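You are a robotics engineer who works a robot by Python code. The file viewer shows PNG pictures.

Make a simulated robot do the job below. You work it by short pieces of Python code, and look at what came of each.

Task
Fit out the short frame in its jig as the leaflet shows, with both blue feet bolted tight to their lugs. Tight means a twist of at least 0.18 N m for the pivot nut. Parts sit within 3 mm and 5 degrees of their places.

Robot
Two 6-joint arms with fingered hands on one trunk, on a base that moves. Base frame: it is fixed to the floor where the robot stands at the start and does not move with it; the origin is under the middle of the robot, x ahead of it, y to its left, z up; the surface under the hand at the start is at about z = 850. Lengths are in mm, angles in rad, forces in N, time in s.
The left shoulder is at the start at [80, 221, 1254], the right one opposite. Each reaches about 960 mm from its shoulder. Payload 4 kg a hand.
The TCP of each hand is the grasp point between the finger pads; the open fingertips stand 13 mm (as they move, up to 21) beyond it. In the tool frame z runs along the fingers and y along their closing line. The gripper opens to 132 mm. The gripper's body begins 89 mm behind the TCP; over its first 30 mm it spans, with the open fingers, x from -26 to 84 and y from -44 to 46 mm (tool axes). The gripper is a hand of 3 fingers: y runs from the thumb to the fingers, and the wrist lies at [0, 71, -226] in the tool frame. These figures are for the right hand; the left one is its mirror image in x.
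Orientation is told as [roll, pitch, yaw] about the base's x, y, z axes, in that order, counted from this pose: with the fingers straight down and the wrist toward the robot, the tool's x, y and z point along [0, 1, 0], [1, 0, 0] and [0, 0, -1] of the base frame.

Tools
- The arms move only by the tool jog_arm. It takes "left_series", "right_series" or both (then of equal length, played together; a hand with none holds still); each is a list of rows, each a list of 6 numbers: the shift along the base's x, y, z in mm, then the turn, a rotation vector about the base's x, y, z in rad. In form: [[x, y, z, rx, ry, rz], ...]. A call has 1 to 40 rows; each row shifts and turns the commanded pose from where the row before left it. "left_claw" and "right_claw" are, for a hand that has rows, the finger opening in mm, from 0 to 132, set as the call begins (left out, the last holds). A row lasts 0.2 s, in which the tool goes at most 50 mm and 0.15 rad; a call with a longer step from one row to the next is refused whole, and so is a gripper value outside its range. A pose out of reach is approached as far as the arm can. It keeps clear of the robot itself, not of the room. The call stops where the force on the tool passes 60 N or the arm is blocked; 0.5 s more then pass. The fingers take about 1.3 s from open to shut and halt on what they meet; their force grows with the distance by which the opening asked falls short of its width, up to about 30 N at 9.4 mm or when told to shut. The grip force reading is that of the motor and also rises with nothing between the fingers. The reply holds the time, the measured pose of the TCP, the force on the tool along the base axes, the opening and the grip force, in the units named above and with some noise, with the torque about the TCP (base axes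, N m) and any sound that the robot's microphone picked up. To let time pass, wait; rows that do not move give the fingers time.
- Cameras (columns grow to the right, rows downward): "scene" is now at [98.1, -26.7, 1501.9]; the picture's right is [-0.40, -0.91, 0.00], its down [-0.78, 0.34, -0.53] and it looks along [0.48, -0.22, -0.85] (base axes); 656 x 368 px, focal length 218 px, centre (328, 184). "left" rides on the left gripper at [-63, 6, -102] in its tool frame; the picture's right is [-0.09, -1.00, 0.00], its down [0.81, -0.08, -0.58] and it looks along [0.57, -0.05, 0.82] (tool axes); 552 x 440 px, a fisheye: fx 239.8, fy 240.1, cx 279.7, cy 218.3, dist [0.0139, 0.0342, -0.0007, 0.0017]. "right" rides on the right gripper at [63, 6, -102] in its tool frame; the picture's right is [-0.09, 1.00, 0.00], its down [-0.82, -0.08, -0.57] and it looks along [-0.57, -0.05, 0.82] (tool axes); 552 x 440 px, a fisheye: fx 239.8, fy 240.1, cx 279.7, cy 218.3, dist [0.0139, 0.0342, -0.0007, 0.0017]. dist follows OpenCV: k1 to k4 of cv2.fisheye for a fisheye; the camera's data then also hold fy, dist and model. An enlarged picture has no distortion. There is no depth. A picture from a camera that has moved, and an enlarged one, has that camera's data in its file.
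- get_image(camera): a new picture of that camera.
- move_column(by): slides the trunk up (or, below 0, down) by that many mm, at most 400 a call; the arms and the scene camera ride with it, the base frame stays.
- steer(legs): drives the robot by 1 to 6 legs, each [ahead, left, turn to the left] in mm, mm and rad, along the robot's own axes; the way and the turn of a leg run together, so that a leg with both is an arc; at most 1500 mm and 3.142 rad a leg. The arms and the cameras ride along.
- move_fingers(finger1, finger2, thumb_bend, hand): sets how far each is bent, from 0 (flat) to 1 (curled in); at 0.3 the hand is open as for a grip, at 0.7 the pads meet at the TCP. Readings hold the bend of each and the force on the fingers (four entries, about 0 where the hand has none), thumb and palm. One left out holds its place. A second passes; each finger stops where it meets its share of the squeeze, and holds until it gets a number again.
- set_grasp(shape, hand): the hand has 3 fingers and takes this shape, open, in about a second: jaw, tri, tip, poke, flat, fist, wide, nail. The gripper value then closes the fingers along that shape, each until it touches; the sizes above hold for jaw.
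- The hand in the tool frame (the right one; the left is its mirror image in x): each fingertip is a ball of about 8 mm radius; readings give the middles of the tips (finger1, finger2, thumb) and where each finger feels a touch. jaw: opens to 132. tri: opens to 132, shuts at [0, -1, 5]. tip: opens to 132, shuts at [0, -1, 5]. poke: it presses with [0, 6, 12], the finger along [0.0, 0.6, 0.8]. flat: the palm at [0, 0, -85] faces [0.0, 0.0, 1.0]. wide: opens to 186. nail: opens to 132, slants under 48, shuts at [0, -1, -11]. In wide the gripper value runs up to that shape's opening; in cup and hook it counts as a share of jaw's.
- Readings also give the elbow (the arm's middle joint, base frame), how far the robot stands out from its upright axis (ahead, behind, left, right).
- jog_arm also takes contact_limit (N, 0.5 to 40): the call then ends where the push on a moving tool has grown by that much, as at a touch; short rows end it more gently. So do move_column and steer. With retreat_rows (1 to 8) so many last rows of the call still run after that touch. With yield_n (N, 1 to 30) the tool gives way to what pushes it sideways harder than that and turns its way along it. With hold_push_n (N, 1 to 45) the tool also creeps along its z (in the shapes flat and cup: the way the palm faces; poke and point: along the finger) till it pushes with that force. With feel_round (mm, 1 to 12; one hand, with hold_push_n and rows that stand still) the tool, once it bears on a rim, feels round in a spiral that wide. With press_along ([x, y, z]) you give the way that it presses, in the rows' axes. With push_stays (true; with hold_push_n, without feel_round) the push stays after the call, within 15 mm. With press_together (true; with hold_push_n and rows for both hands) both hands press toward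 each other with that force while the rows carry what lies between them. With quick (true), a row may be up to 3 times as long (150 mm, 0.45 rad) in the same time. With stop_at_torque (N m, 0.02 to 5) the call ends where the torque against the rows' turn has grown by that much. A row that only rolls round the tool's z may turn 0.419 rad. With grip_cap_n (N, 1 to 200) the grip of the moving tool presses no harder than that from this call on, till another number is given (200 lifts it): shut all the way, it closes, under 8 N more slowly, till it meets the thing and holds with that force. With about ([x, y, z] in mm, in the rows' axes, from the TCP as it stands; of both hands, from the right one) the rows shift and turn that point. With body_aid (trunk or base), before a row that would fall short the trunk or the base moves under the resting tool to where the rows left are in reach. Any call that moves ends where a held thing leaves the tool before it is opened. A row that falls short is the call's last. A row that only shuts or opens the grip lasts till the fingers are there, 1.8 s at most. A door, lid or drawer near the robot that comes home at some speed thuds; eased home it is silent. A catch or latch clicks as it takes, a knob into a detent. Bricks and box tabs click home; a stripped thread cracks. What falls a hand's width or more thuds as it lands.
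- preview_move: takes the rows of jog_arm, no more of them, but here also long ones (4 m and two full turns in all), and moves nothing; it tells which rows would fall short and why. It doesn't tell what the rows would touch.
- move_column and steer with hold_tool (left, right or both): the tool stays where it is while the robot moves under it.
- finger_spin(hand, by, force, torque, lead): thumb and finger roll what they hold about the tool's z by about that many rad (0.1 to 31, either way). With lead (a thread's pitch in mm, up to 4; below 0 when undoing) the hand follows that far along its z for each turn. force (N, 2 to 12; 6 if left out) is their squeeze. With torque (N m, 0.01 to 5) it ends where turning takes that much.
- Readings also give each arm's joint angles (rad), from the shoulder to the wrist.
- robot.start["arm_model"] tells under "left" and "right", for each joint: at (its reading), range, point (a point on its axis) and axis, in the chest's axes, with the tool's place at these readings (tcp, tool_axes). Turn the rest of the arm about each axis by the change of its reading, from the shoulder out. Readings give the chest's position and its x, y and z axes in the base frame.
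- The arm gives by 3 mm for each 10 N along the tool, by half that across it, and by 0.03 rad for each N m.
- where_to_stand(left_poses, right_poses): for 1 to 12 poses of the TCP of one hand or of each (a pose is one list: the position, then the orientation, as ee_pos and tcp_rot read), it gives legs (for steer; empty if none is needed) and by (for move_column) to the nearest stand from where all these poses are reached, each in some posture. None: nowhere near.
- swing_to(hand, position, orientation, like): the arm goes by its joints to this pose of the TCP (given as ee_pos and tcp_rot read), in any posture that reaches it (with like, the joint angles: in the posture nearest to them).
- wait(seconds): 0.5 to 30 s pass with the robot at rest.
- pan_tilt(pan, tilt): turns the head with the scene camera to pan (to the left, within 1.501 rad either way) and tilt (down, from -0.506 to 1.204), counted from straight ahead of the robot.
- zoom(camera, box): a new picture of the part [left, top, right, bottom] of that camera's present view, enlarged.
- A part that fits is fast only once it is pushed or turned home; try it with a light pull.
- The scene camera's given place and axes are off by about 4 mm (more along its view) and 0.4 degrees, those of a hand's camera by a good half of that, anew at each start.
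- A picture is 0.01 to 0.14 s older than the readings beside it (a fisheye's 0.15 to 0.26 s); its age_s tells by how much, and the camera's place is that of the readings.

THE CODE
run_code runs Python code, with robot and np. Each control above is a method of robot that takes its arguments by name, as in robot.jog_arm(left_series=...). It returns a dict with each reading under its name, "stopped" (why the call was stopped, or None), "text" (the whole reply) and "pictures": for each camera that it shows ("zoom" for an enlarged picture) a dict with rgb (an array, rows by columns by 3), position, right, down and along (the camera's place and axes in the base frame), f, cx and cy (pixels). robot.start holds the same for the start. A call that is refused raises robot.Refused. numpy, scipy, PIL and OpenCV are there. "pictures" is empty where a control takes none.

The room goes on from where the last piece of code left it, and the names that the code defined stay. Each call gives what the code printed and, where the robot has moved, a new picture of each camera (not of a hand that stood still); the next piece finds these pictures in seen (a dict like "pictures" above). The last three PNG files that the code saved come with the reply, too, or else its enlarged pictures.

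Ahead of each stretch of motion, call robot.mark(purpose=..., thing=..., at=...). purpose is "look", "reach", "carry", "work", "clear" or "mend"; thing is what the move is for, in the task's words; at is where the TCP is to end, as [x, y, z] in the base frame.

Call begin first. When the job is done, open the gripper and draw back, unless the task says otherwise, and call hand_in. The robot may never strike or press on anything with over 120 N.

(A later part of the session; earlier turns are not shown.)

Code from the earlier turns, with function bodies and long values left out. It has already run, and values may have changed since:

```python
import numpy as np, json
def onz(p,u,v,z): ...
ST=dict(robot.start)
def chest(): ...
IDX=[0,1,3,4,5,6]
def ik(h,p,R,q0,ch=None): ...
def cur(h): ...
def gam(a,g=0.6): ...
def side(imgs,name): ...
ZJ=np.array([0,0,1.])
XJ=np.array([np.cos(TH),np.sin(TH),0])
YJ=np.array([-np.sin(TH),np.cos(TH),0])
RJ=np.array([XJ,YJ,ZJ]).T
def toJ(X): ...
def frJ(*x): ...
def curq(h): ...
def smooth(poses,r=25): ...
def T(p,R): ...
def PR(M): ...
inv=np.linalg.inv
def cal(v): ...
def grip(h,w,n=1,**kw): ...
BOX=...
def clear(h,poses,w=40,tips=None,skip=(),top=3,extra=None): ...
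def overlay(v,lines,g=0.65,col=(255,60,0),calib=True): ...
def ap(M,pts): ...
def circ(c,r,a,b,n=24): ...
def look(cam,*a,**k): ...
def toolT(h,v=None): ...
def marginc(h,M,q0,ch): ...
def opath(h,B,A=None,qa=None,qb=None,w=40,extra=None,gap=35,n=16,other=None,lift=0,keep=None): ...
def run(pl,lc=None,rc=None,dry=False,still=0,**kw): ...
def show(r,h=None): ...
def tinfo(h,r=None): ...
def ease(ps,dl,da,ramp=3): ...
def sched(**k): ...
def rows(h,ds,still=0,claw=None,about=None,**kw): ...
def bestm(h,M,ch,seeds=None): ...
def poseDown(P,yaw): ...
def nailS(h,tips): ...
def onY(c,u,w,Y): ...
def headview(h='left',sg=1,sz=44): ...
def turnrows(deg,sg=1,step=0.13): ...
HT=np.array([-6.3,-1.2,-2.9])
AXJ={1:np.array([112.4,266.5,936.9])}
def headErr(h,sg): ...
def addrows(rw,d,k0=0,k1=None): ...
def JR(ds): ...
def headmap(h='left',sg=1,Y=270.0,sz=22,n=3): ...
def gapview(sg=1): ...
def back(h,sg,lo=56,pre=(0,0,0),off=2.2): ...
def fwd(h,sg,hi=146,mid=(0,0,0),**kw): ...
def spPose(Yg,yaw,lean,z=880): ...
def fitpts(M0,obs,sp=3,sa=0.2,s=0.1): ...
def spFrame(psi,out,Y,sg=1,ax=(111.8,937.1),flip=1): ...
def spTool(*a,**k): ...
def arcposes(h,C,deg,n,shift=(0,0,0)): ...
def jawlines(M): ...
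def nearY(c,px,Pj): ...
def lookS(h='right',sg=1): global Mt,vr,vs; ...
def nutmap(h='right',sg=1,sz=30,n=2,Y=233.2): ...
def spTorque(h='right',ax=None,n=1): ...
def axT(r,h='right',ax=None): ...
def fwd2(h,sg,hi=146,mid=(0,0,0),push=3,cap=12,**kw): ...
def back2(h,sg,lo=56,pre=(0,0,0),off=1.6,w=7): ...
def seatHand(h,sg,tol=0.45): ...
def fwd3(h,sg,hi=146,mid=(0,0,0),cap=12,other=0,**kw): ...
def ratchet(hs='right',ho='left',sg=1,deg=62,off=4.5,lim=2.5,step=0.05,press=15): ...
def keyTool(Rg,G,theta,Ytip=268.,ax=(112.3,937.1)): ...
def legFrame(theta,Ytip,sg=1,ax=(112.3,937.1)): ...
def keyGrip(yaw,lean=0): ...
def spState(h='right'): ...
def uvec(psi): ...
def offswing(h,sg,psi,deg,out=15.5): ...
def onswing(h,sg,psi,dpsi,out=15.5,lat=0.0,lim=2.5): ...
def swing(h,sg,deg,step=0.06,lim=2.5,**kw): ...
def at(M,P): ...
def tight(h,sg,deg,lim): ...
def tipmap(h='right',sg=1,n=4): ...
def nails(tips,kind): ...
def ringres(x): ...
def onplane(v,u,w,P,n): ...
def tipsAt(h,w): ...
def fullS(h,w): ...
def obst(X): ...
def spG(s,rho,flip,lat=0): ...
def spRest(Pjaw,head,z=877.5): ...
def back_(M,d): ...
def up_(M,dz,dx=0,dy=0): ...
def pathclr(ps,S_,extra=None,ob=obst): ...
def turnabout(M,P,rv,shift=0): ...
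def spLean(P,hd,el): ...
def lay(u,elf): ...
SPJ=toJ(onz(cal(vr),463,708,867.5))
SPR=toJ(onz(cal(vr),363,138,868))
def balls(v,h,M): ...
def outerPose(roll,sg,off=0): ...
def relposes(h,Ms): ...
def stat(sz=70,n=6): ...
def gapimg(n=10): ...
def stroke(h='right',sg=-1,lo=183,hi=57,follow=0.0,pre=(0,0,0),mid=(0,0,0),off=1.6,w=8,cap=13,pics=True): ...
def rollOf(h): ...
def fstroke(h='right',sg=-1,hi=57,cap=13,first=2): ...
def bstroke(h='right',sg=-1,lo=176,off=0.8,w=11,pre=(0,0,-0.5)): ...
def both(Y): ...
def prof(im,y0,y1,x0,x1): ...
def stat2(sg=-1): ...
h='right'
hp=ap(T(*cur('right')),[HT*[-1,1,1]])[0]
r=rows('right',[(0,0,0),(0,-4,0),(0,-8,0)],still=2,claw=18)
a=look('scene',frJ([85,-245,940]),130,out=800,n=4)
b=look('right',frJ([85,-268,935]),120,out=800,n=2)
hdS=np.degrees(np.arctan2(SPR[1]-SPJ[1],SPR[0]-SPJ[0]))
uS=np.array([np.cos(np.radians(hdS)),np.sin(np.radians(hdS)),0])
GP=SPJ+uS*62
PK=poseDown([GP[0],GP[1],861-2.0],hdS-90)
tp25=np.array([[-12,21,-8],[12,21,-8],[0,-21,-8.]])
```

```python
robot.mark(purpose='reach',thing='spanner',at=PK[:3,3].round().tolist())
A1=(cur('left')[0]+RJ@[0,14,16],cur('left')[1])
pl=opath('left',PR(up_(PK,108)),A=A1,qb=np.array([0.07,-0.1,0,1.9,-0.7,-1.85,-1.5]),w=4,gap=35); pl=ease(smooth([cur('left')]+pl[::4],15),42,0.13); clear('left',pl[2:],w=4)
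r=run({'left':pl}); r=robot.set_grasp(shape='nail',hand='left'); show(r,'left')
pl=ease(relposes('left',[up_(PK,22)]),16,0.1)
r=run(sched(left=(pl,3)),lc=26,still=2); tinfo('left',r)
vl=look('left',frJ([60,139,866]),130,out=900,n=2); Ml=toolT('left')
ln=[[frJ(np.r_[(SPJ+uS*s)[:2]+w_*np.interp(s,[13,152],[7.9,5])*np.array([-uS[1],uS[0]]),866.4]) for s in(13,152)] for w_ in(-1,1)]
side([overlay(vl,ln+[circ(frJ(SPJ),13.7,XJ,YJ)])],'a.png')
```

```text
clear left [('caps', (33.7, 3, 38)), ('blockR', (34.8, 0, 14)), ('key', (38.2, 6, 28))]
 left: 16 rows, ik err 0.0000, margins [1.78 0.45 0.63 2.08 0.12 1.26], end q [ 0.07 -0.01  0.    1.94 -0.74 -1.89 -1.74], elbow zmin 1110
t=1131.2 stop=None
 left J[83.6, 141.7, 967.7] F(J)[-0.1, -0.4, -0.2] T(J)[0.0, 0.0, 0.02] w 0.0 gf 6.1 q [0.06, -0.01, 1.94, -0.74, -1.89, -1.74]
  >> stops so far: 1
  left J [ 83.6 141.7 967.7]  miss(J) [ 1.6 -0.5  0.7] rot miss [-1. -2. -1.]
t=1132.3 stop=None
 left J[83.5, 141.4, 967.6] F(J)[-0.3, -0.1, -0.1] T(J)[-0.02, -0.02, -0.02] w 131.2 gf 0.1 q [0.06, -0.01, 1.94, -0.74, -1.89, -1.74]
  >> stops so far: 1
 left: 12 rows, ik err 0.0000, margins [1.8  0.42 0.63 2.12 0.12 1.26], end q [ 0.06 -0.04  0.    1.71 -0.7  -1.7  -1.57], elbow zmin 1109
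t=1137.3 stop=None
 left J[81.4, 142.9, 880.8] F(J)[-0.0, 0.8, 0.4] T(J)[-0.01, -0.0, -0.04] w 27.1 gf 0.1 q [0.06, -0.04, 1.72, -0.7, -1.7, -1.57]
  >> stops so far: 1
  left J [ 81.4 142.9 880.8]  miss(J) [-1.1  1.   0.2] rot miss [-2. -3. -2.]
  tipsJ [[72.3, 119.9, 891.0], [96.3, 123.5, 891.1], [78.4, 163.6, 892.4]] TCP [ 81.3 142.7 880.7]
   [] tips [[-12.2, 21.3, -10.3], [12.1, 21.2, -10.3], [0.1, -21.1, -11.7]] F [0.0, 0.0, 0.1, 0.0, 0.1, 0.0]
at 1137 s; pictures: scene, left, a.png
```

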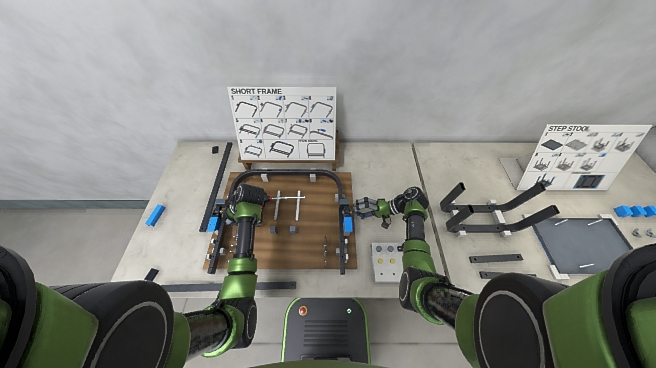

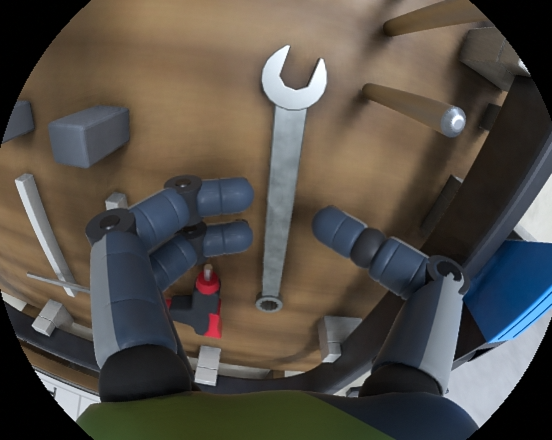

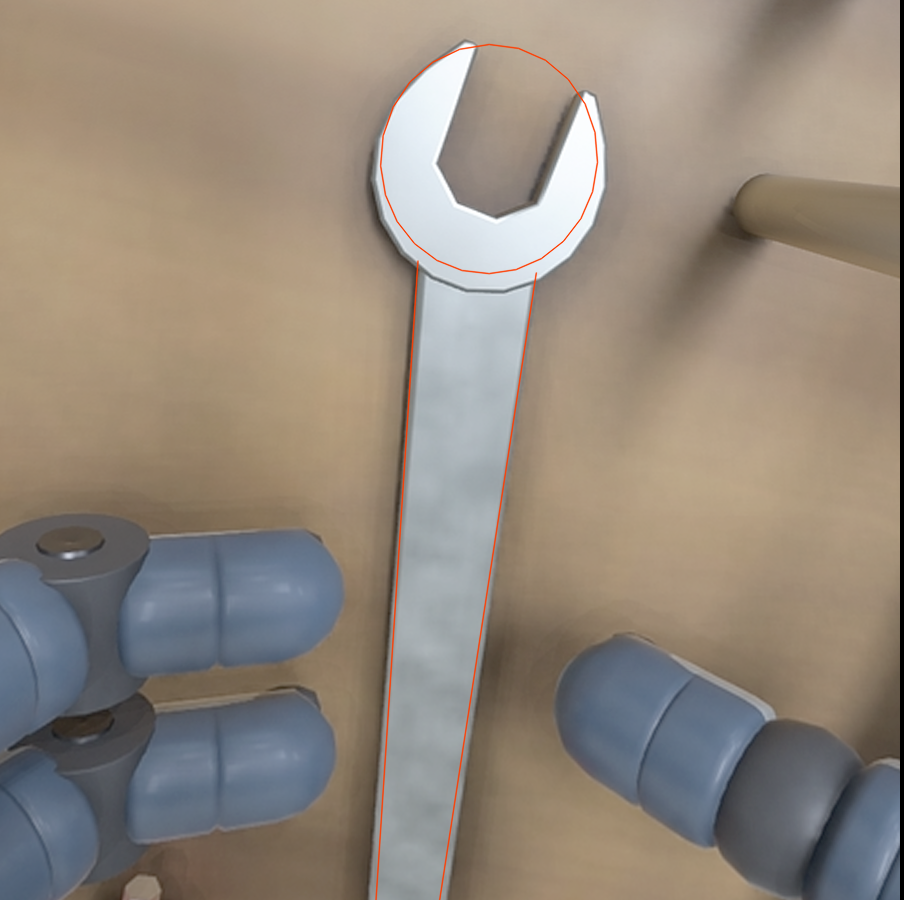

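```python
c_=cal(vl); A0,A1_,B0,B1=[onz(c_,*p,867.5) for p in[(437,163),(476,48),(538,203),(582,93)]]
xj=((A1_-A0)/np.linalg.norm(A1_-A0)+(B1-B0)/np.linalg.norm(B1-B0)); xj/=np.linalg.norm(xj); Oj=(A0+B0)/2+xj*4.5-ZJ*3.2
print('AF',np.linalg.norm(np.cross(B0-A0,xj)).round(2),toJ(Oj).round(1),np.degrees(np.arctan2(*(RJ.T@xj)[[1,0]])))
SJB=T(Oj,np.array([xj,np.cross(-ZJ,xj),-ZJ]).T)
d=toJ(PK[:3,3])-toJ(Ml[:3,3])
r=rows('left',[(d[0]/2,d[1]/2,-8),(d[0]/2,d[1]/2,-8)]+[(0,0,-1.5)]*7,contact_limit=3); tinfo('left',r)
r=grip('left',0,n=3,grip_cap_n=8,hold_push_n=3); tinfo('left',r)
Ml=toolT('left'); vl2=look('left',frJ([60,139,866]),130,out=900,n=1); side([overlay(vl2,ln+[circ(frJ(SPJ),13.7,XJ,YJ)])],'a.png')
```

```text
AF 13.81 [ 18.5 134.1 864.3] 173.73134424939894
t=1139.5 stop=stopped in row 7 (left hand): the force on the tool changed by as much as was asked; the commanded pose now lies on the row's line, as far along as the tool got
 left J[82.4, 143.4, 859.8] F(J)[-0.5, -0.1, -0.1] T(J)[-0.01, -0.01, -0.02] w 26.1 gf 0.0 q [0.06, -0.04, 1.66, -0.7, -1.66, -1.54]
  >> stops so far: 1 | stopped in row 7 (left hand): the force on the tool changed by as much as was asked; the commanded pose now lies on the row's line, as far along as the tool got
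  tipsJ [[73.5, 120.2, 870.7], [97.5, 123.8, 870.7], [79.5, 163.9, 872.1]] TCP [ 82.5 143.  860.4]
   ['left_touch: [-, -, [-0.9, -20.8, -0.7]]'] tips [[-12.2, 21.3, -10.3], [12.1, 21.2, -10.3], [0.1, -21.1, -11.7]] F [0.0, 0.1, 0.0, 0.1, 1.3, 0.0]
t=1141.4 stop=None
 left J[82.4, 142.0, 862.1] F(J)[-1.4, -1.5, 4.8] T(J)[0.01, 0.02, 0.0] w 7.5 gf 7.9 q [0.06, -0.04, 1.66, -0.7, -1.66, -1.54]
  >> stops so far: 1
  tips [[-11.8, 12.4, -11.3], [11.6, 11.5, -12.0], [-0.1, -10.5, -14.1]] forces [3.1, 3.4, 0.1, 0.0, 6.3, 0.0]
  tipsJ [[72.5, 127.9, 873.3], [95.5, 132.1, 874.1], [80.8, 152.2, 876.1]] TCP [ 82.5 141.8 862. ]
   ['left_touch: [[-11.6, 7.2, -4.5], [11.5, 6.6, -4.0], [0.3, -8.3, -4.5]]'] tips [[-11.8, 12.4, -11.3], [11.6, 11.5, -12.0], [-0.1, -10.5, -14.1]] F [3.1, 3.4, 0.1, 0.0, 6.3, 0.0]
at 1141 s; pictures: scene, left, a.png
```

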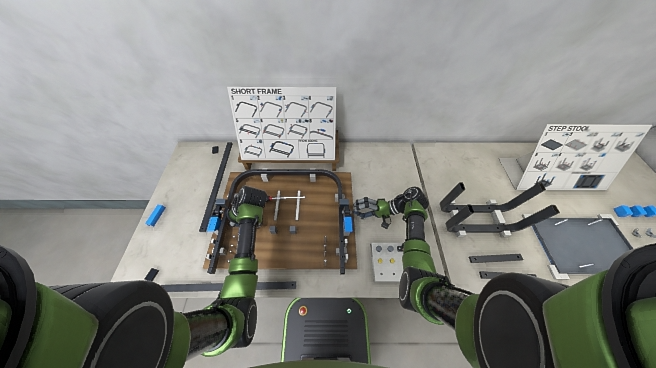

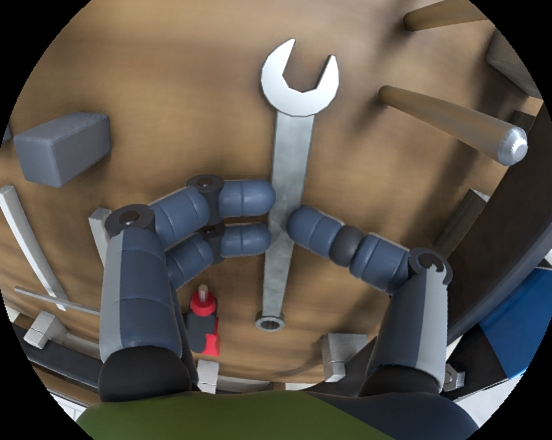

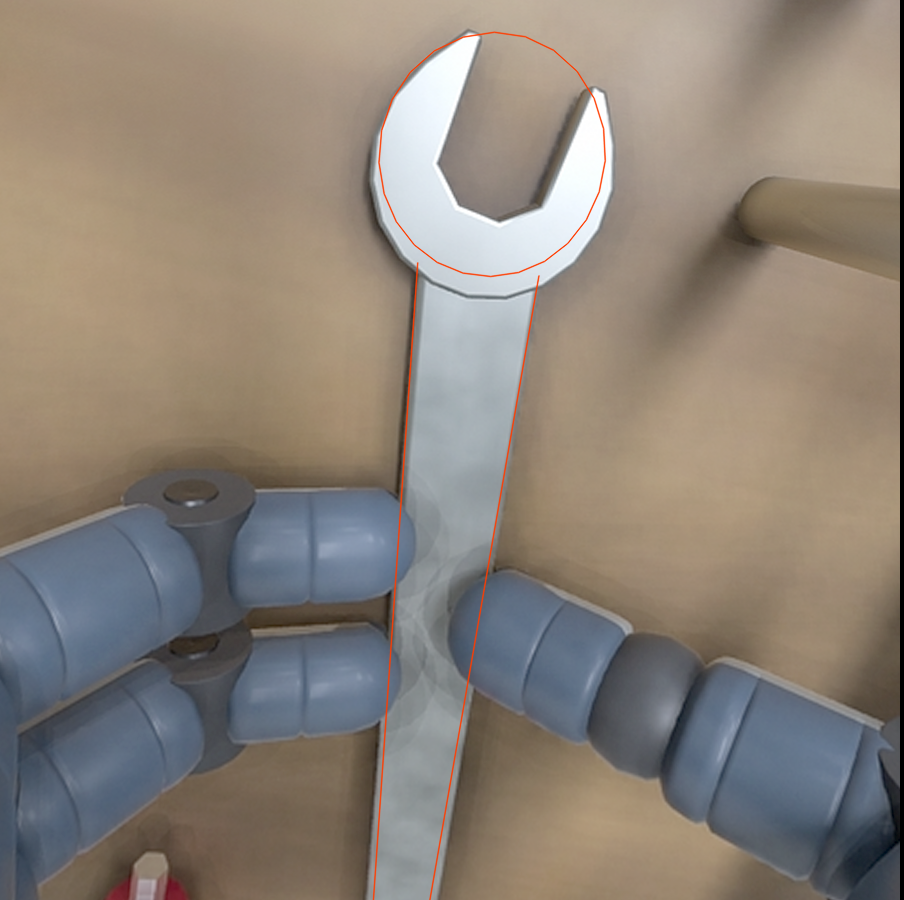

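```python
r=grip('left',0,n=3,grip_cap_n=7,hold_push_n=12); print(toJ(cur('left')[0]))
r=grip('left',0,n=2,grip_cap_n=22,hold_push_n=12); tinfo('left',r)
Ml=toolT('left'); SpL=inv(Ml)@SJB; print(SpL.round(2))
robot.mark(purpose='carry',thing='spanner, to the right pivot nut',at=frJ([145,-244,990]).round().tolist())
r=rows('left',[(0,0,6),(0,0,8),(0,0,8)],still=2); tinfo('left',r)
Ml=toolT('left'); Sj=Ml@SpL
def jawlines(Sj): return [[ap(Sj,[[x,y,z]])[0] for x,y in((7,6.9),(-4.5,6.9),(-8.5,2.6),(-8.5,-2.6),(-4.5,-6.9),(10,-6.9))] for z in(-3.2,3.2)]
vl2=look('left',ap(Ml,[[-25,0,-3]])[0],130,out=900,n=1); side([overlay(vl2,jawlines(Sj)[:1])],'a.png')
```

```text
t=1142.3 stop=None
 left J[82.5, 141.8, 861.7] F(J)[-1.9, -2.4, 11.1] T(J)[-0.0, -0.05, 0.02] w 8.3 gf 7.4 q [0.06, -0.04, 1.66, -0.7, -1.66, -1.53]
  >> stops so far: 1
  tips [[-11.8, 12.4, -11.3], [11.6, 11.5, -12.0], [-0.4, -10.4, -14.5]] forces [4.2, 5.9, 0.0, 0.1, 10.6, 0.1]
[ 82.5  141.83 861.7 ]
t=1143.1 stop=None
 left J[81.8, 141.7, 861.6] F(J)[-2.2, -1.2, 13.6] T(J)[-0.0, -0.06, 0.03] w 8.4 gf 21.6 q [0.06, -0.04, 1.66, -0.7, -1.66, -1.54]
  >> stops so far: 1
  tips [[-11.8, 12.4, -11.3], [11.6, 11.5, -12.0], [-0.4, -10.4, -14.5]] forces [10.5, 11.7, 0.1, 0.0, 21.6, 0.1]
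  tipsJ [[71.7, 127.6, 872.4], [94.7, 131.9, 873.2], [79.6, 151.8, 875.6]] TCP [ 81.6 141.6 861.2]
   ['left_touch: [[-11.2, 6.9, -3.3], [12.1, 7.1, -4.5], [-0.1, -8.2, -5.4]]'] tips [[-11.8, 12.4, -11.3], [11.6, 11.5, -12.0], [-0.4, -10.4, -14.5]] F [10.5, 11.7, 0.1, 0.0, 21.6, 0.1]
[[ -0.97   0.25  -0.01 -63.56]
 [ -0.25  -0.97  -0.    -1.67]
 [ -0.01   0.     1.    -3.57]
 [  0.     0.     0.     1.  ]]
t=1144.3 stop=None
 left J[83.0, 142.9, 877.5] F(J)[-0.2, -0.3, -0.4] T(J)[0.05, -0.0, 0.02] w 7.0 gf 22.1 q [0.06, -0.04, 1.71, -0.7, -1.7, -1.57]
  >> stops so far: 1
  tipsJ [[73.1, 129.5, 888.8], [97.0, 133.0, 888.4], [81.1, 152.5, 892.1]] TCP [ 83.1 142.3 877.6]
   ['left_touch: [[-11.2, 6.1, -3.8], [11.6, 5.8, -3.7], [-0.1, -7.3, -4.3]]'] tips [[-11.7, 11.2, -11.2], [12.5, 11.2, -10.7], [-0.4, -10.4, -14.5]] F [8.8, 8.9, 0.0, 0.0, 18.7, 0.0]
at 1144 s; pictures: scene, left, a.png
```

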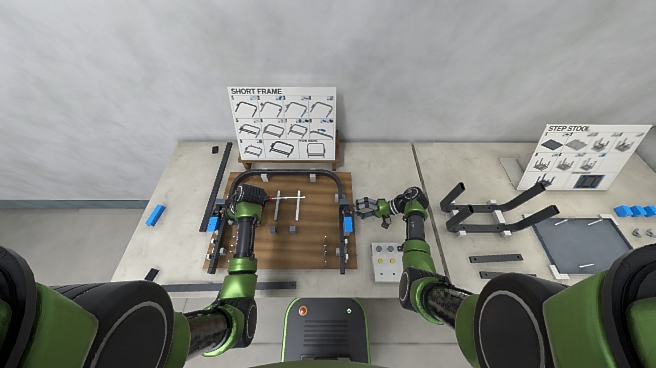

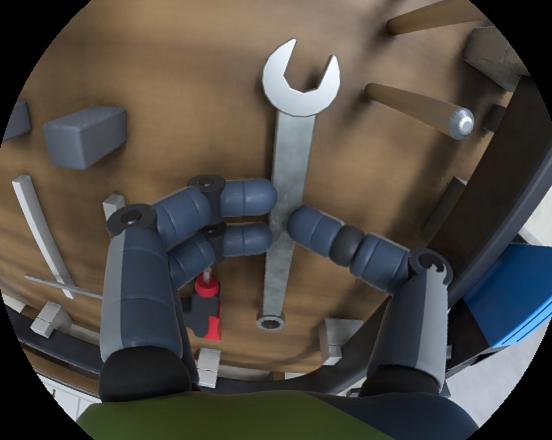

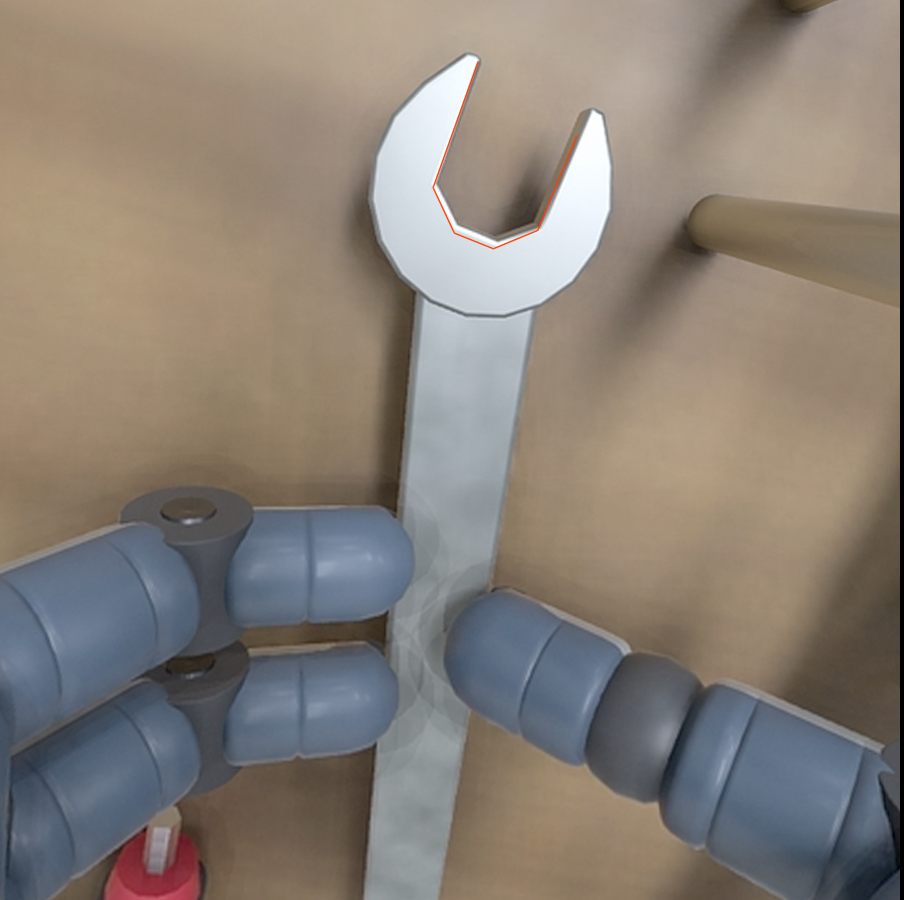

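```python
Sp_t=SpL.copy()
SPS=np.array([np.r_[ap(SpL,[[-2,0,0]])[0],14.5]]+[np.r_[x,-0.3,-3.5,7] for x in(-42,-25,25,45,65,82)]+[[98,0,-3.5,11.5]])
SLn=np.vstack([nailS('left',ST['left_fingertips']),SPS])
c1=look('left',frJ([62,37,875]),90,out=640,n=1); c2=look('scene',frJ([62,-37,875]),90,out=640,n=3); side([gam(c1['rgb']),gam(c2['rgb'])],'a.png')
AXR=(112.6,936.3); qI=np.array([-0.13,0,0,1.43,-1.8,0.88,0.5])
for psi in(72,100,130,145,152):
    M=spTool(psi,0,237.3,-1,AXR); m,q=marginc('left',M,qI,chest()); qI=np.array(q); print(psi,toJ(M[:3,3]).round(),m,q); clear('left',[PR(M)],tips=ST['left_fingertips'])
```

```text
72 [ 145. -240.  991.] 0.45 [-0.17, -0.01, 0.0, 1.45, -1.93, 0.79, 0.63]
 clear left [('blockR', (16.6, 0, 31)), ('earR', (32.7, 0, 0)), ('lugR', (34.9, 0, 0))]
100 [ 116. -240. 1000.] 0.36 [-0.19, -0.1, 0.0, 1.48, -1.4, 0.69, -0.19]
 clear left [('blockR', (32.5, 0, 30)), ('earR', (34.1, 0, 0)), ('footR', (35.6, 0, 0))]
130 [  84. -240.  993.] 0.34 [-0.21, -0.12, 0.0, 1.36, -0.9, 0.93, -1.03]
 clear left [('caps', (3.4, 0, 52)), ('footR', (20.6, 0, 0)), ('earR', (24.0, 0, 0))]
145 [  70. -240.  984.] 0.36 [-0.21, -0.1, 0.0, 1.26, -0.79, 1.14, -1.34]
 clear left [('caps', (-15.9, 0, 52)), ('footR', (11.7, 0, 0)), ('board', (16.6, 0, 52))]
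152 [  65. -240.  978.] 0.38 [-0.21, -0.08, 0.0, 1.2, -0.77, 1.25, -1.47]
 clear left [('caps', (-24.3, 0, 52)), ('board', (4.9, 0, 52)), ('footR', (7.6, 0, 0))]
at 1144 s; pictures: a.png
```

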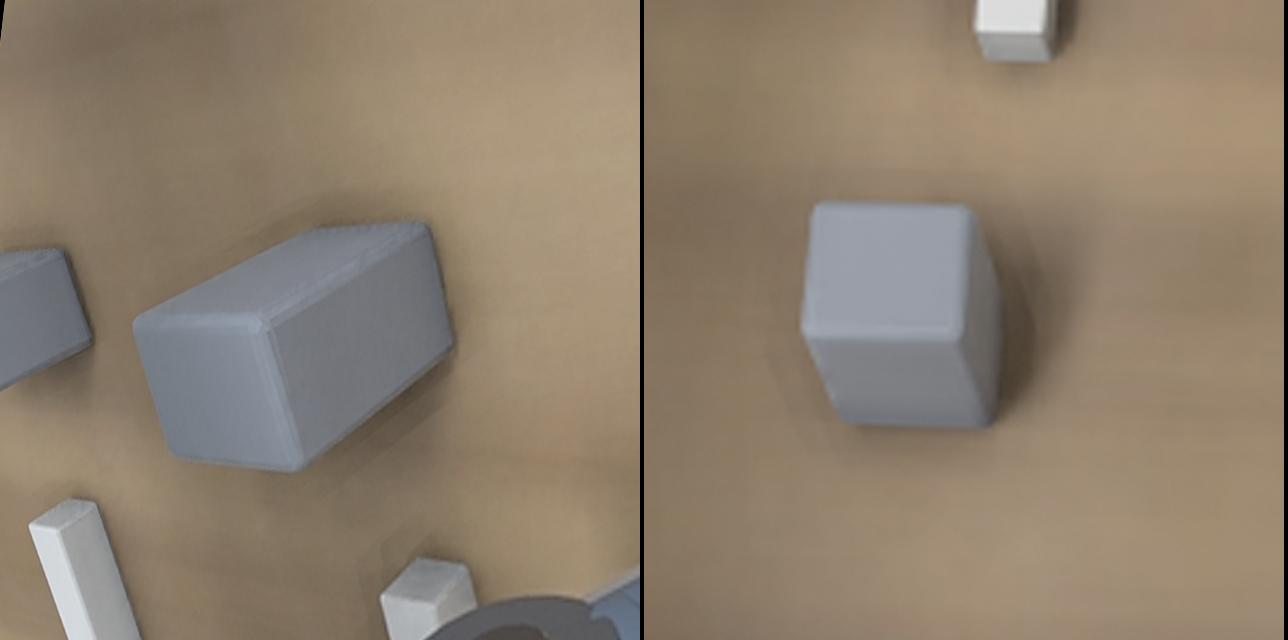

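```python
BOX['caps']=([50,-50,860],[75,50,900])
Mp=spTool(76,24,232,-1,AXR); A1=(cur('left')[0]+RJ@[0,-4,40],cur('left')[1])
pl=opath('left',PR(up_(Mp,15,0,25)),A=A1,qb=np.array([-0.17,-0.01,0,1.55,-1.9,0.79,0.6]),w=8,gap=40,extra=SPS)
pl=ease(smooth([cur('left')]+pl[:-2:3]+[PR(Mp)],15),38,0.125); clear('left',pl[2:],w=8,extra=SPS)
Q=[curq('left')]
for p,R_ in pl: Q.append(ik('left',p,R_,Q[-1])[0])
print(np.array(Q)[1::2][:,IDX].round(2))
ok=run({'left':pl},dry=True)
```

```text
clear left [('blockR', (1.0, 24, 53)), ('earR', (1.3, 25, 53)), ('lugR', (5.5, 25, 53))]
[[ 0.07 -0.03  1.7  -0.7  -1.69 -1.57]
 [ 0.06 -0.03  1.77 -0.71 -1.75 -1.62]
 [-0.02 -0.1   1.92 -0.76 -1.68 -1.54]
 [-0.12 -0.18  2.01 -0.82 -1.52 -1.4 ]
 [-0.19 -0.25  2.04 -0.88 -1.34 -1.25]
 [-0.23 -0.3   2.04 -0.97 -1.11 -1.07]
 [-0.24 -0.34  1.98 -1.08 -0.85 -0.85]
 [-0.22 -0.34  1.91 -1.2  -0.58 -0.63]
 [-0.16 -0.33  1.84 -1.35 -0.28 -0.39]
 [-0.1  -0.3   1.78 -1.77  0.01  0.13]
 [-0.06 -0.25  1.73 -1.66  0.27  0.11]
 [-0.04 -0.18  1.68 -1.79  0.52  0.32]
 [-0.07 -0.1   1.63 -1.89  0.73  0.51]
 [-0.14 -0.04  1.55 -1.93  0.79  0.6 ]]
 left: 27 rows, ik err 0.0000, margins [1.62 0.12 0.52 0.92 0.25 1.39], end q [-0.16 -0.03  0.    1.53 -1.94  0.8   0.62], elbow zmin 1108
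every row is in reach
at 1144 s; pictures: scene
```

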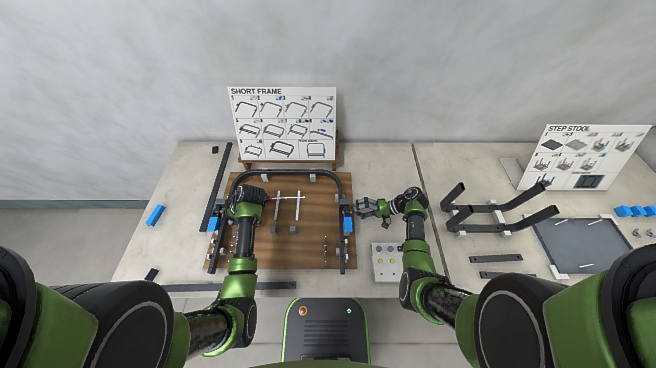

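```python
Mp=spTool(86,23,234,-1,AXR)
pl=opath('left',PR(up_(Mp,15,0,25)),A=A1,qb=np.array([-0.17,-0.05,0,1.55,-1.7,0.72,0.3]),w=8,gap=40,extra=SPS)
pl=ease(smooth([cur('left')]+pl[:-2:3]+[PR(Mp)],15),38,0.125); clear('left',pl[2:],w=8,extra=SPS)
r=run({'left':pl},still=2); tinfo('left',r)
NAX=frJ([112.6,-237,936.3]); print(spState('left'))
side([nutmap('left',-1,sz=60,n=2,Y=234.8),gam(look('scene',frJ([112,-240,948]),70,out=600,n=3)['rgb'])],'a.png')
```

```text
clear left [('earR', (0.0, 24, 53)), ('lugR', (3.9, 24, 53)), ('blockR', (5.1, 23, 53))]
 left: 26 rows, ik err 0.0000, margins [1.62 0.12 0.52 1.08 0.25 1.38], end q [-0.17 -0.08  0.    1.56 -1.78  0.73  0.36], elbow zmin 1108
t=1150.0 stop=None
 left J[132.9, -236.8, 1019.9] F(J)[-0.7, 0.8, -1.0] T(J)[0.01, -0.01, -0.02] w 6.5 gf 21.7 q [-0.18, -0.08, 1.57, -1.78, 0.72, 0.36]
  >> stops so far: 1
  left J [ 132.9 -236.8 1019.9]  miss(J) [ 0.   0.4 -0.1] rot miss [ 1.  2. -2.]
  tipsJ [[118.6, -225.8, 1012.0], [126.4, -226.2, 1034.9], [142.7, -222.5, 1015.7]] TCP [ 133.  -237.  1019.5]
   ['left_touch: [[-11.3, 5.0, -4.4], [12.4, 6.1, -4.0], [-0.5, -9.4, -4.4]]'] tips [[-11.7, 11.2, -11.2], [12.5, 11.2, -10.7], [-0.4, -10.4, -14.5]] F [8.5, 8.3, 0.0, 0.0, 16.6, 0.0]
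(array([ 114.19, -233.77,  958.78]), np.float64(85.91218205891627), array([-0., -1., -0.]))
at 1150 s; pictures: scene, left, a.png
```

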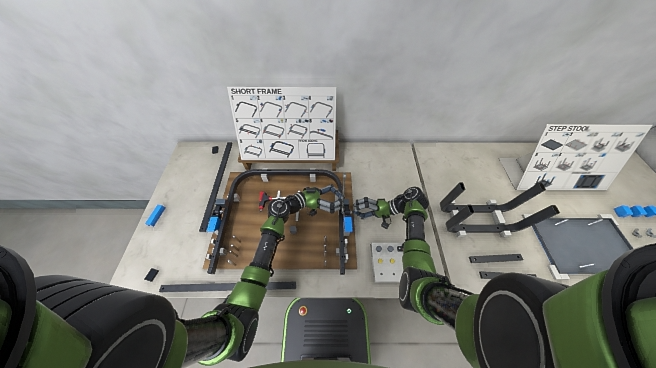

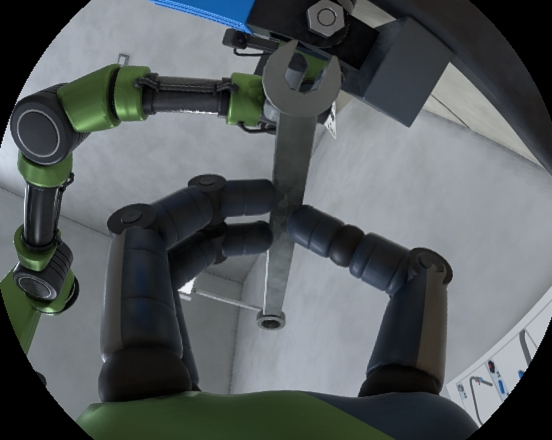

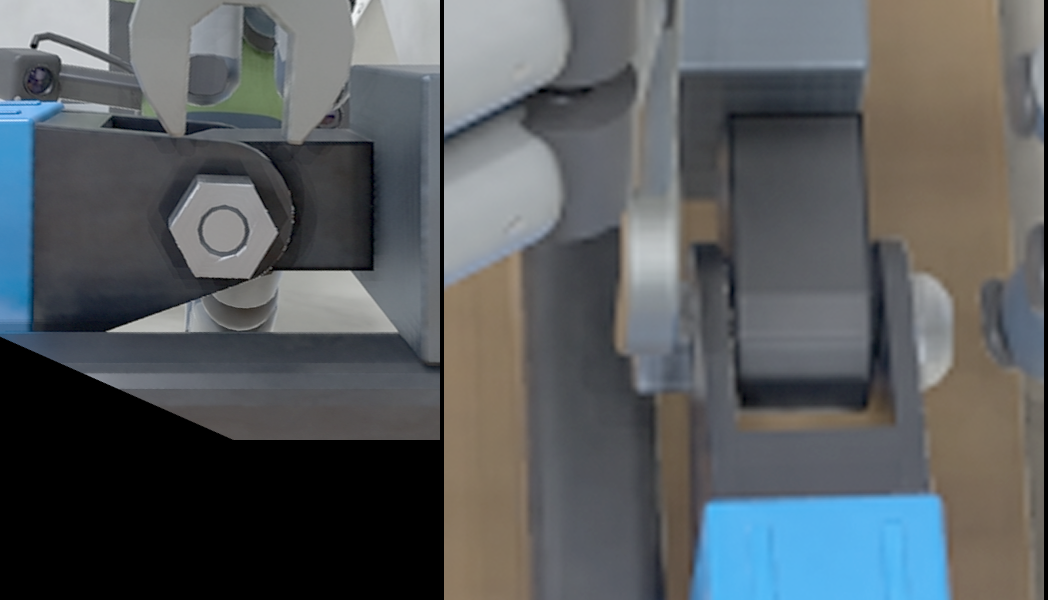

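```python
s=look('scene',frJ([112,-240,948]),70,out=600,n=3); cs_=cal(s)
print('jaw',[toJ(onz(cs_,x-444,270,970)).round(1) for x in(633,679)],'nut',[toJ(onz(cs_,x-444,372,940)).round(1) for x in(637,691)])
AXR=(112.7,935.8); NAX=frJ([112.7,-237,935.8])
Ms=[spTool(p,o,y,-1,AXR) for p,o,y in[(94,21,235),(102,19,236),(110,17.5,236.5),(118,16,236.8)]]
r=run({'left':ease(relposes('left',Ms),12,0.11)},still=2); print(spState('left'))
side([nutmap('left',-1,sz=50,n=2,Y=234.5),gam(look('scene',frJ([112,-240,945]),70,out=600,n=3)['rgb'])],'a.png')
```

```text
jaw [array([ 104.8, -232.5,  970. ]), array([ 104.7, -237.6,  970. ])] nut [array([ 105.7, -234.7,  940. ]), array([ 105.6, -241. ,  940. ])]
 left: 9 rows, ik err 0.0000, margins [1.66 0.3  1.   1.08 1.23 2.32], end q [-0.21 -0.16  0.    1.5  -1.09  0.78 -0.68], elbow zmin 1108
t=1152.3 stop=None
 left J[89.0, -239.1, 1012.9] F(J)[0.7, 0.0, -0.8] T(J)[0.02, -0.02, 0.03] w 6.5 gf 21.5 q [-0.22, -0.17, 1.51, -1.09, 0.76, -0.68]
  >> stops so far: 1
  left J [  89.  -239.1 1012.9]  miss(J) [0.2 0.6 1.2] rot miss [1. 5. 5.]
(array([ 105.1 , -236.13,  950.53]), np.float64(117.63804183418553), array([ 0., -1., -0.]))
at 1152 s; pictures: scene, left, a.png
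```

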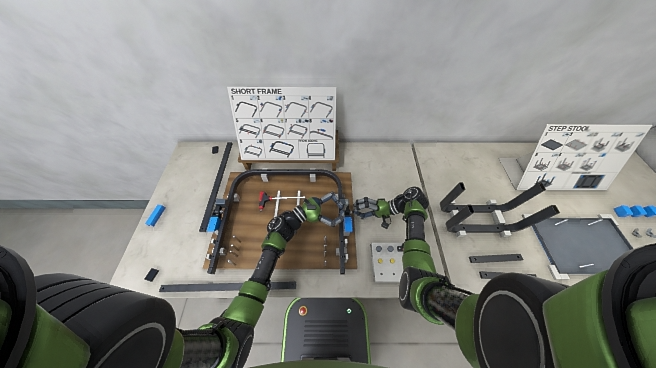

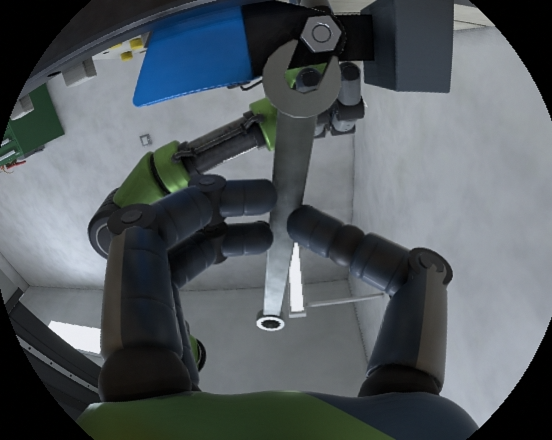

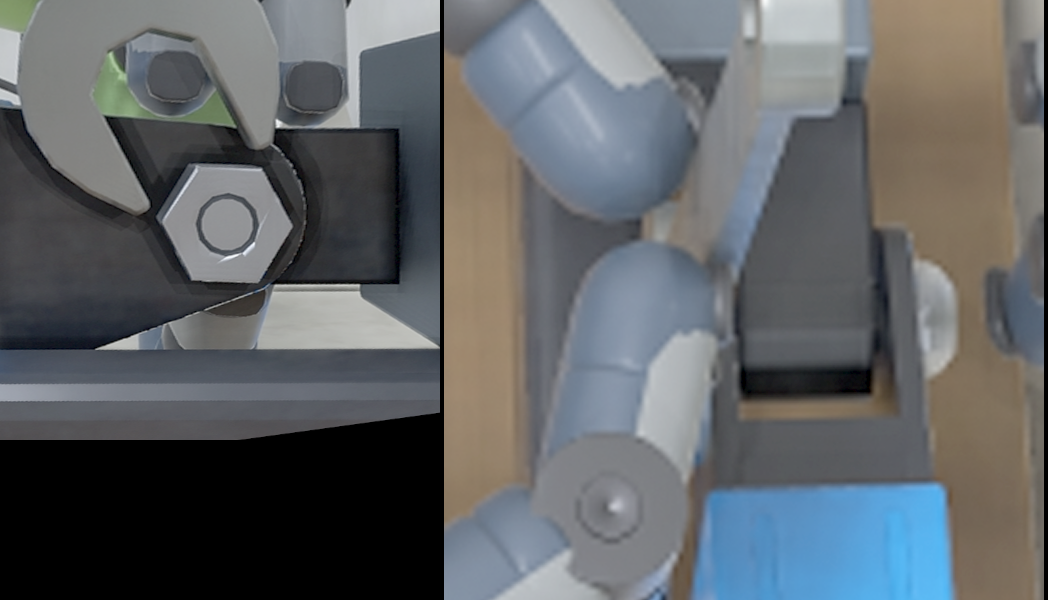

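```python
robot.mark(purpose='work',thing='right pivot nut: tighten it with the spanner',at=spTool(145,0,236.5,-1,AXR)[:3,3].round().tolist())
def turnpsi(h,deg,step=0.05,lim=None,still=0):
    n=max(1,int(np.ceil(np.radians(abs(deg))/step))); kw={'contact_limit':lim} if lim else {}
    r=robot.jog_arm(**{h+'_series':JR([(0,0,0,0,-np.radians(deg)/n,0)]*n+[(0,0,0)]*still)},about=(NAX-cur(h)[0]).round(2).tolist(),**kw); show(r,h); print('  ',spState(h),'axT',axT(r,h)); return r
def slide(h,psi,d,lat=0.0,lim=4,dy=0):
    rw=([tuple(uvec(psi+90)*lat+[0,dy,0])] if lat or dy else [])+[tuple(uvec(psi)*d/5)]*5+[(0,0,0)]
    r=robot.jog_arm(**{h+'_series':JR(rw)},contact_limit=lim); show(r,h); print('  ',spState(h)); return r
r=slide('left',118.5,-15.3); m0=nutmap('left',-1,sz=36,n=1,Y=234.5); h0=headmap('right',-1,Y=271.8,n=1)
if not r['stopped']: r=turnpsi('left',27,lim=7,still=3)
side([m0,nutmap('left',-1,sz=36,n=1,Y=234.5),h0,headmap('right',-1,Y=271.8,n=1)],'a.png')
```

```text
t=1153.8 stop=None
 left J[96.0, -240.6, 999.4] F(J)[-0.0, 0.7, -0.6] T(J)[0.01, -0.02, -0.03] w 6.4 gf 21.7 q [-0.21, -0.13, 1.44, -1.05, 0.79, -0.74]
  >> stops so far: 1
   (array([ 112.72, -237.13,  937.59]), np.float64(118.01692167090243), array([ 0., -1.,  0.]))
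t=1156.5 stop=None
 left J[68.4, -240.7, 983.8] F(J)[0.2, 0.2, -0.5] T(J)[-0.03, -0.0, 0.03] w 6.4 gf 22.1 q [-0.22, -0.11, 1.28, -0.78, 1.13, -1.35]
  >> stops so far: 1
   (array([ 110.82, -237.41,  936.37]), np.float64(144.73237490040952), array([ 0.01, -1.  ,  0.  ])) axT (-0.041873513260783556, array([-0.24, -0.17, -0.59]))
at 1157 s; pictures: scene, left, a.png
```

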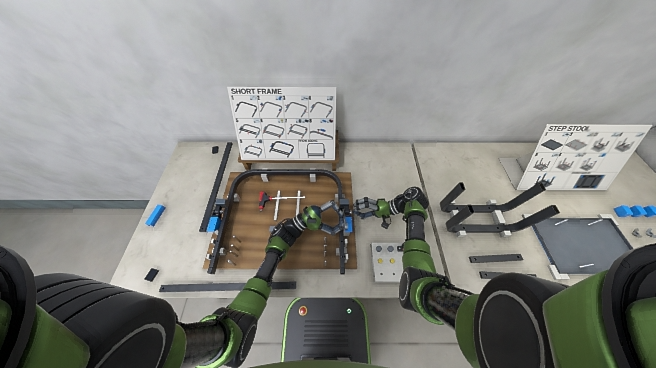

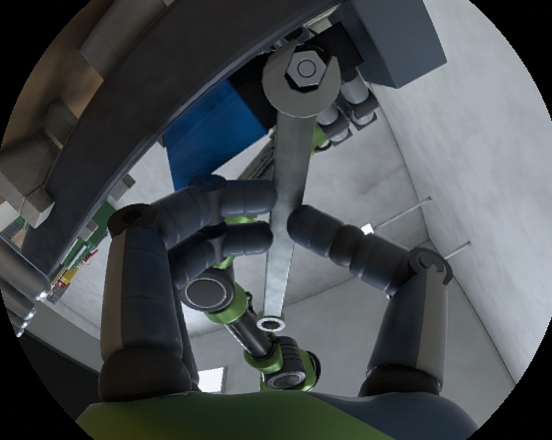

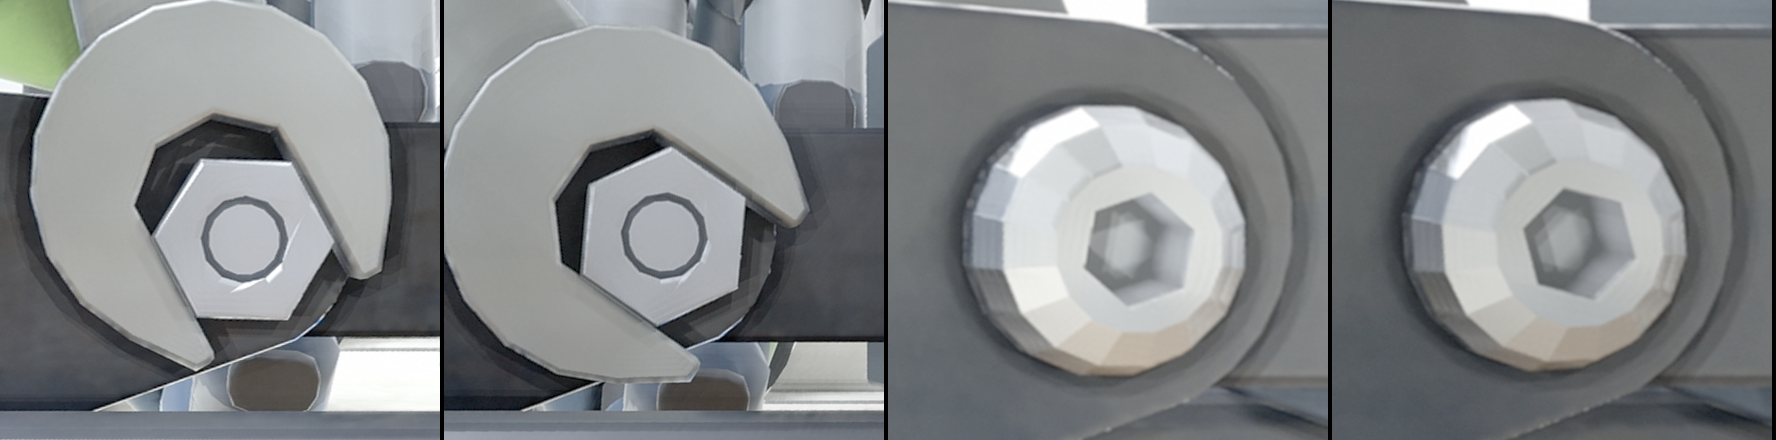

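```python
Mr=toolT('right'); d=np.array([112.7,-276.5,936.2])-toJ(ap(Mr,[[0,-1,0]])[0]); print(d)
u=uvec(145); lw=[tuple(u*14.5*0.45),tuple(u*14.5*0.55)]+turnrows(-60,1,0.14)+[(0,0,0)]*2
rw=[(0,0,0)]*2+[tuple(d/3)]*3; rw+=[(0,0,0)]*(len(lw)-len(rw))
ab=NAX-RJ@u*14.5
r=robot.jog_arm(left_series=JR(lw),about=(ab-cur('left')[0]).round(2).tolist()); show(r,'left'); print(spState('left'))
r=rows('right',[(0,0,0)]+[tuple(d/2)]*2,claw=0,grip_cap_n=12)
r=rows('right',[(0,3,0)]*4,contact_limit=4)
r=robot.jog_arm(right_series=JR([(0,0,0)]*4),hold_push_n=10); show(r); tinfo('right',r)
side([nutmap('left',-1,sz=50,n=1,Y=234.0),gam(look('scene',frJ([112,-250,940]),70,out=600,n=2)['rgb'])],'a.png')
```

```text
[-9.67  0.09 -1.53]
t=1159.2 stop=None
 left J[134.7, -240.7, 1012.9] F(J)[-0.2, 0.1, -1.3] T(J)[-0.08, 0.04, 0.0] w 6.4 gf 22.3 q [-0.18, -0.08, 1.54, -1.78, 0.71, 0.37]
  >> stops so far: 1
(array([ 114.62, -237.08,  951.92]), np.float64(84.62318283248949), array([ 0., -1.,  0.]))
t=1161.0 stop=None
 right J[113.0, -276.4, 937.7] F(J)[0.8, -0.1, 0.4] T(J)[0.0, 0.0, 0.02] w 0.0 gf 11.6 q [0.27, 0.12, 1.25, -2.33, 1.68, 1.27]
  >> stops so far: 1
t=1162.6 stop=None
 right J[113.4, -265.5, 936.8] F(J)[0.3, -3.4, -0.8] T(J)[-0.01, -0.0, -0.02] w 0.0 gf 12.5 q [0.24, 0.11, 1.26, -2.32, 1.66, 1.29]
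  >> stops so far: 1
t=1163.8 stop=None
 left J[135.3, -239.1, 1013.0] F(J)[-1.3, 1.5, -0.5] T(J)[0.12, 0.03, -0.06] w 6.5 gf 22.2 q [-0.18, -0.08, 1.55, -1.78, 0.72, 0.37]
 right J[114.3, -264.2, 936.6] F(J)[-0.4, -7.2, -2.3] T(J)[0.04, -0.0, 0.0] w 0.0 gf 12.0 q [0.24, 0.11, 1.26, -2.32, 1.66, 1.29]
  >> stops so far: 1
  tipsJ [[101.6, -275.8, 941.0], [126.4, -275.4, 939.4], [113.0, -279.2, 934.7]] TCP [ 113.9 -264.1  936.5]
   [] tips [[12.7, 3.8, -11.5], [-12.1, 3.6, -11.5], [1.0, -1.9, -15.1]] F [0.0, 0.1, 0.1, 0.0, 0.1, 0.0]
at 1166 s; pictures: scene, right, left, a.png
```

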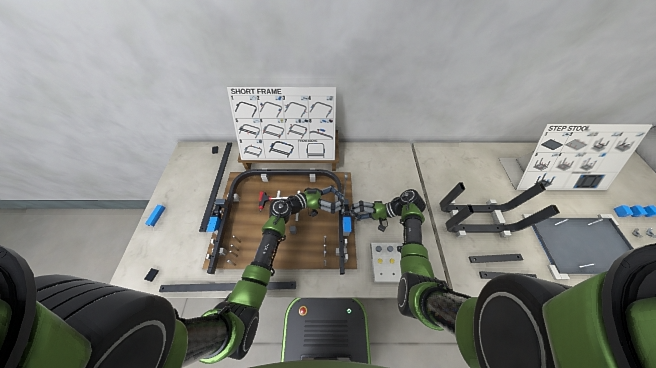

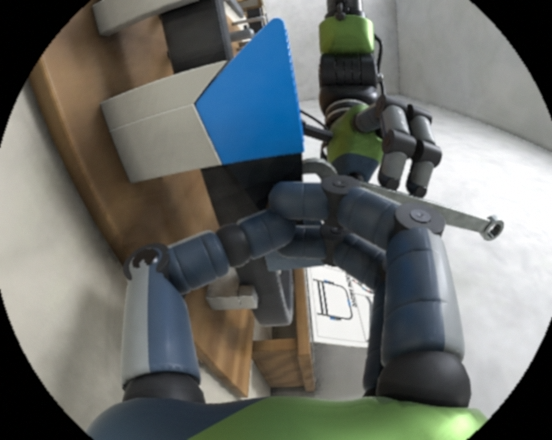

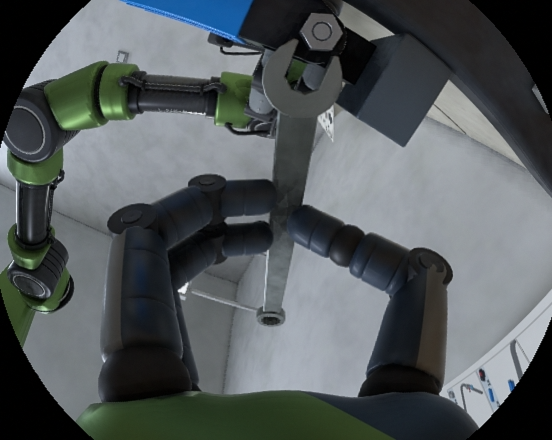

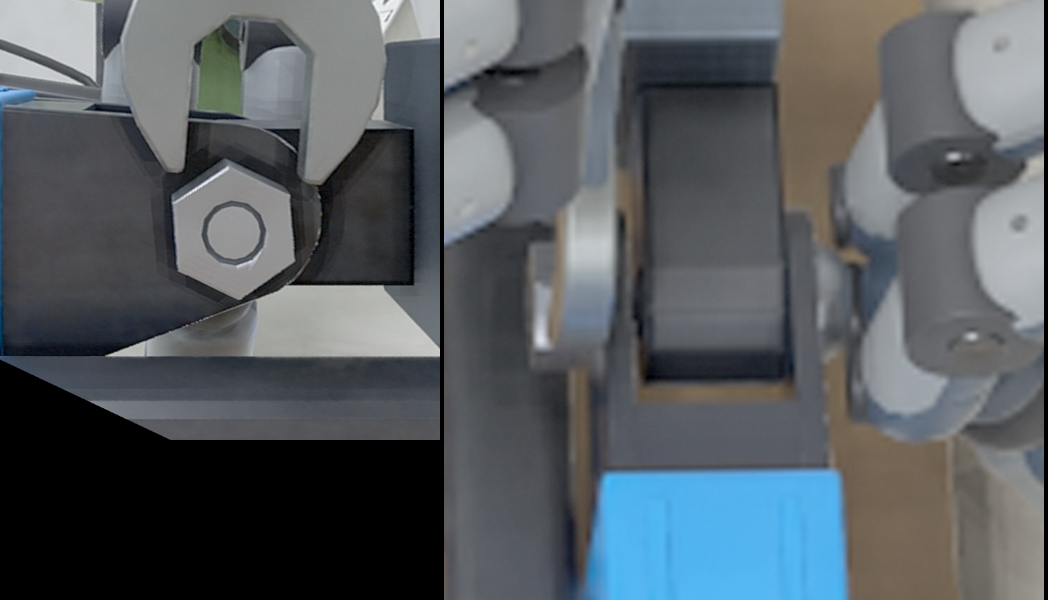

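```python
NAX=frJ([113.2,-235,935.7])
r=rows('left',[(0,2.0,0)]); r=turnpsi('left',9,step=0.08,still=2); tinfo('left',r)
s=look('scene',frJ([112,-240,945]),70,out=600,n=2); cs_=cal(s)
Ml=toolT('left'); vv=look('right',ap(Ml,[[20,0,-3]])[0],200,out=600,n=1)
side([nutmap('left',-1,sz=50,n=1,Y=232.8),gam(s['rgb']),overlay(vv,[circ(ap(Ml,[[98,0,0]])[0],11,Ml[:3,0],Ml[:3,1])])],'a.png')
```

```text
t=1169.5 stop=None
 left J[132.2, -237.5, 1012.5] F(J)[-0.4, 0.2, -0.9] T(J)[-0.02, 0.01, -0.01] w 6.4 gf 21.8 q [-0.18, -0.08, 1.55, -1.78, 0.72, 0.36]
  >> stops so far: 1
t=1170.6 stop=None
 left J[121.7, -236.8, 1014.1] F(J)[0.2, 0.2, 0.0] T(J)[-0.0, 0.01, 0.0] w 6.4 gf 21.4 q [-0.18, -0.11, 1.56, -1.6, 0.69, 0.09]
  >> stops so far: 1
   (array([ 111.81, -233.55,  951.23]), np.float64(93.87854147480154), array([ 0., -1., -0.])) axT (-0.007996590923771467, array([-0.27,  0.51, -0.34]))
  tipsJ [[108.8, -226.6, 1004.2], [113.3, -226.2, 1028.4], [132.1, -222.9, 1012.1]] TCP [ 122.  -236.9 1014.1]
   ['left_touch: [[-12.6, 5.7, -4.5], [13.1, 5.7, -3.3], [0.9, -7.4, -3.9]]'] tips [[-12.1, 11.1, -10.4], [12.5, 11.2, -10.7], [0.0, -10.3, -14.0]] F [8.9, 8.7, 0.1, 0.0, 17.2, 0.0]
at 1174 s; pictures: scene, left, a.png
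```

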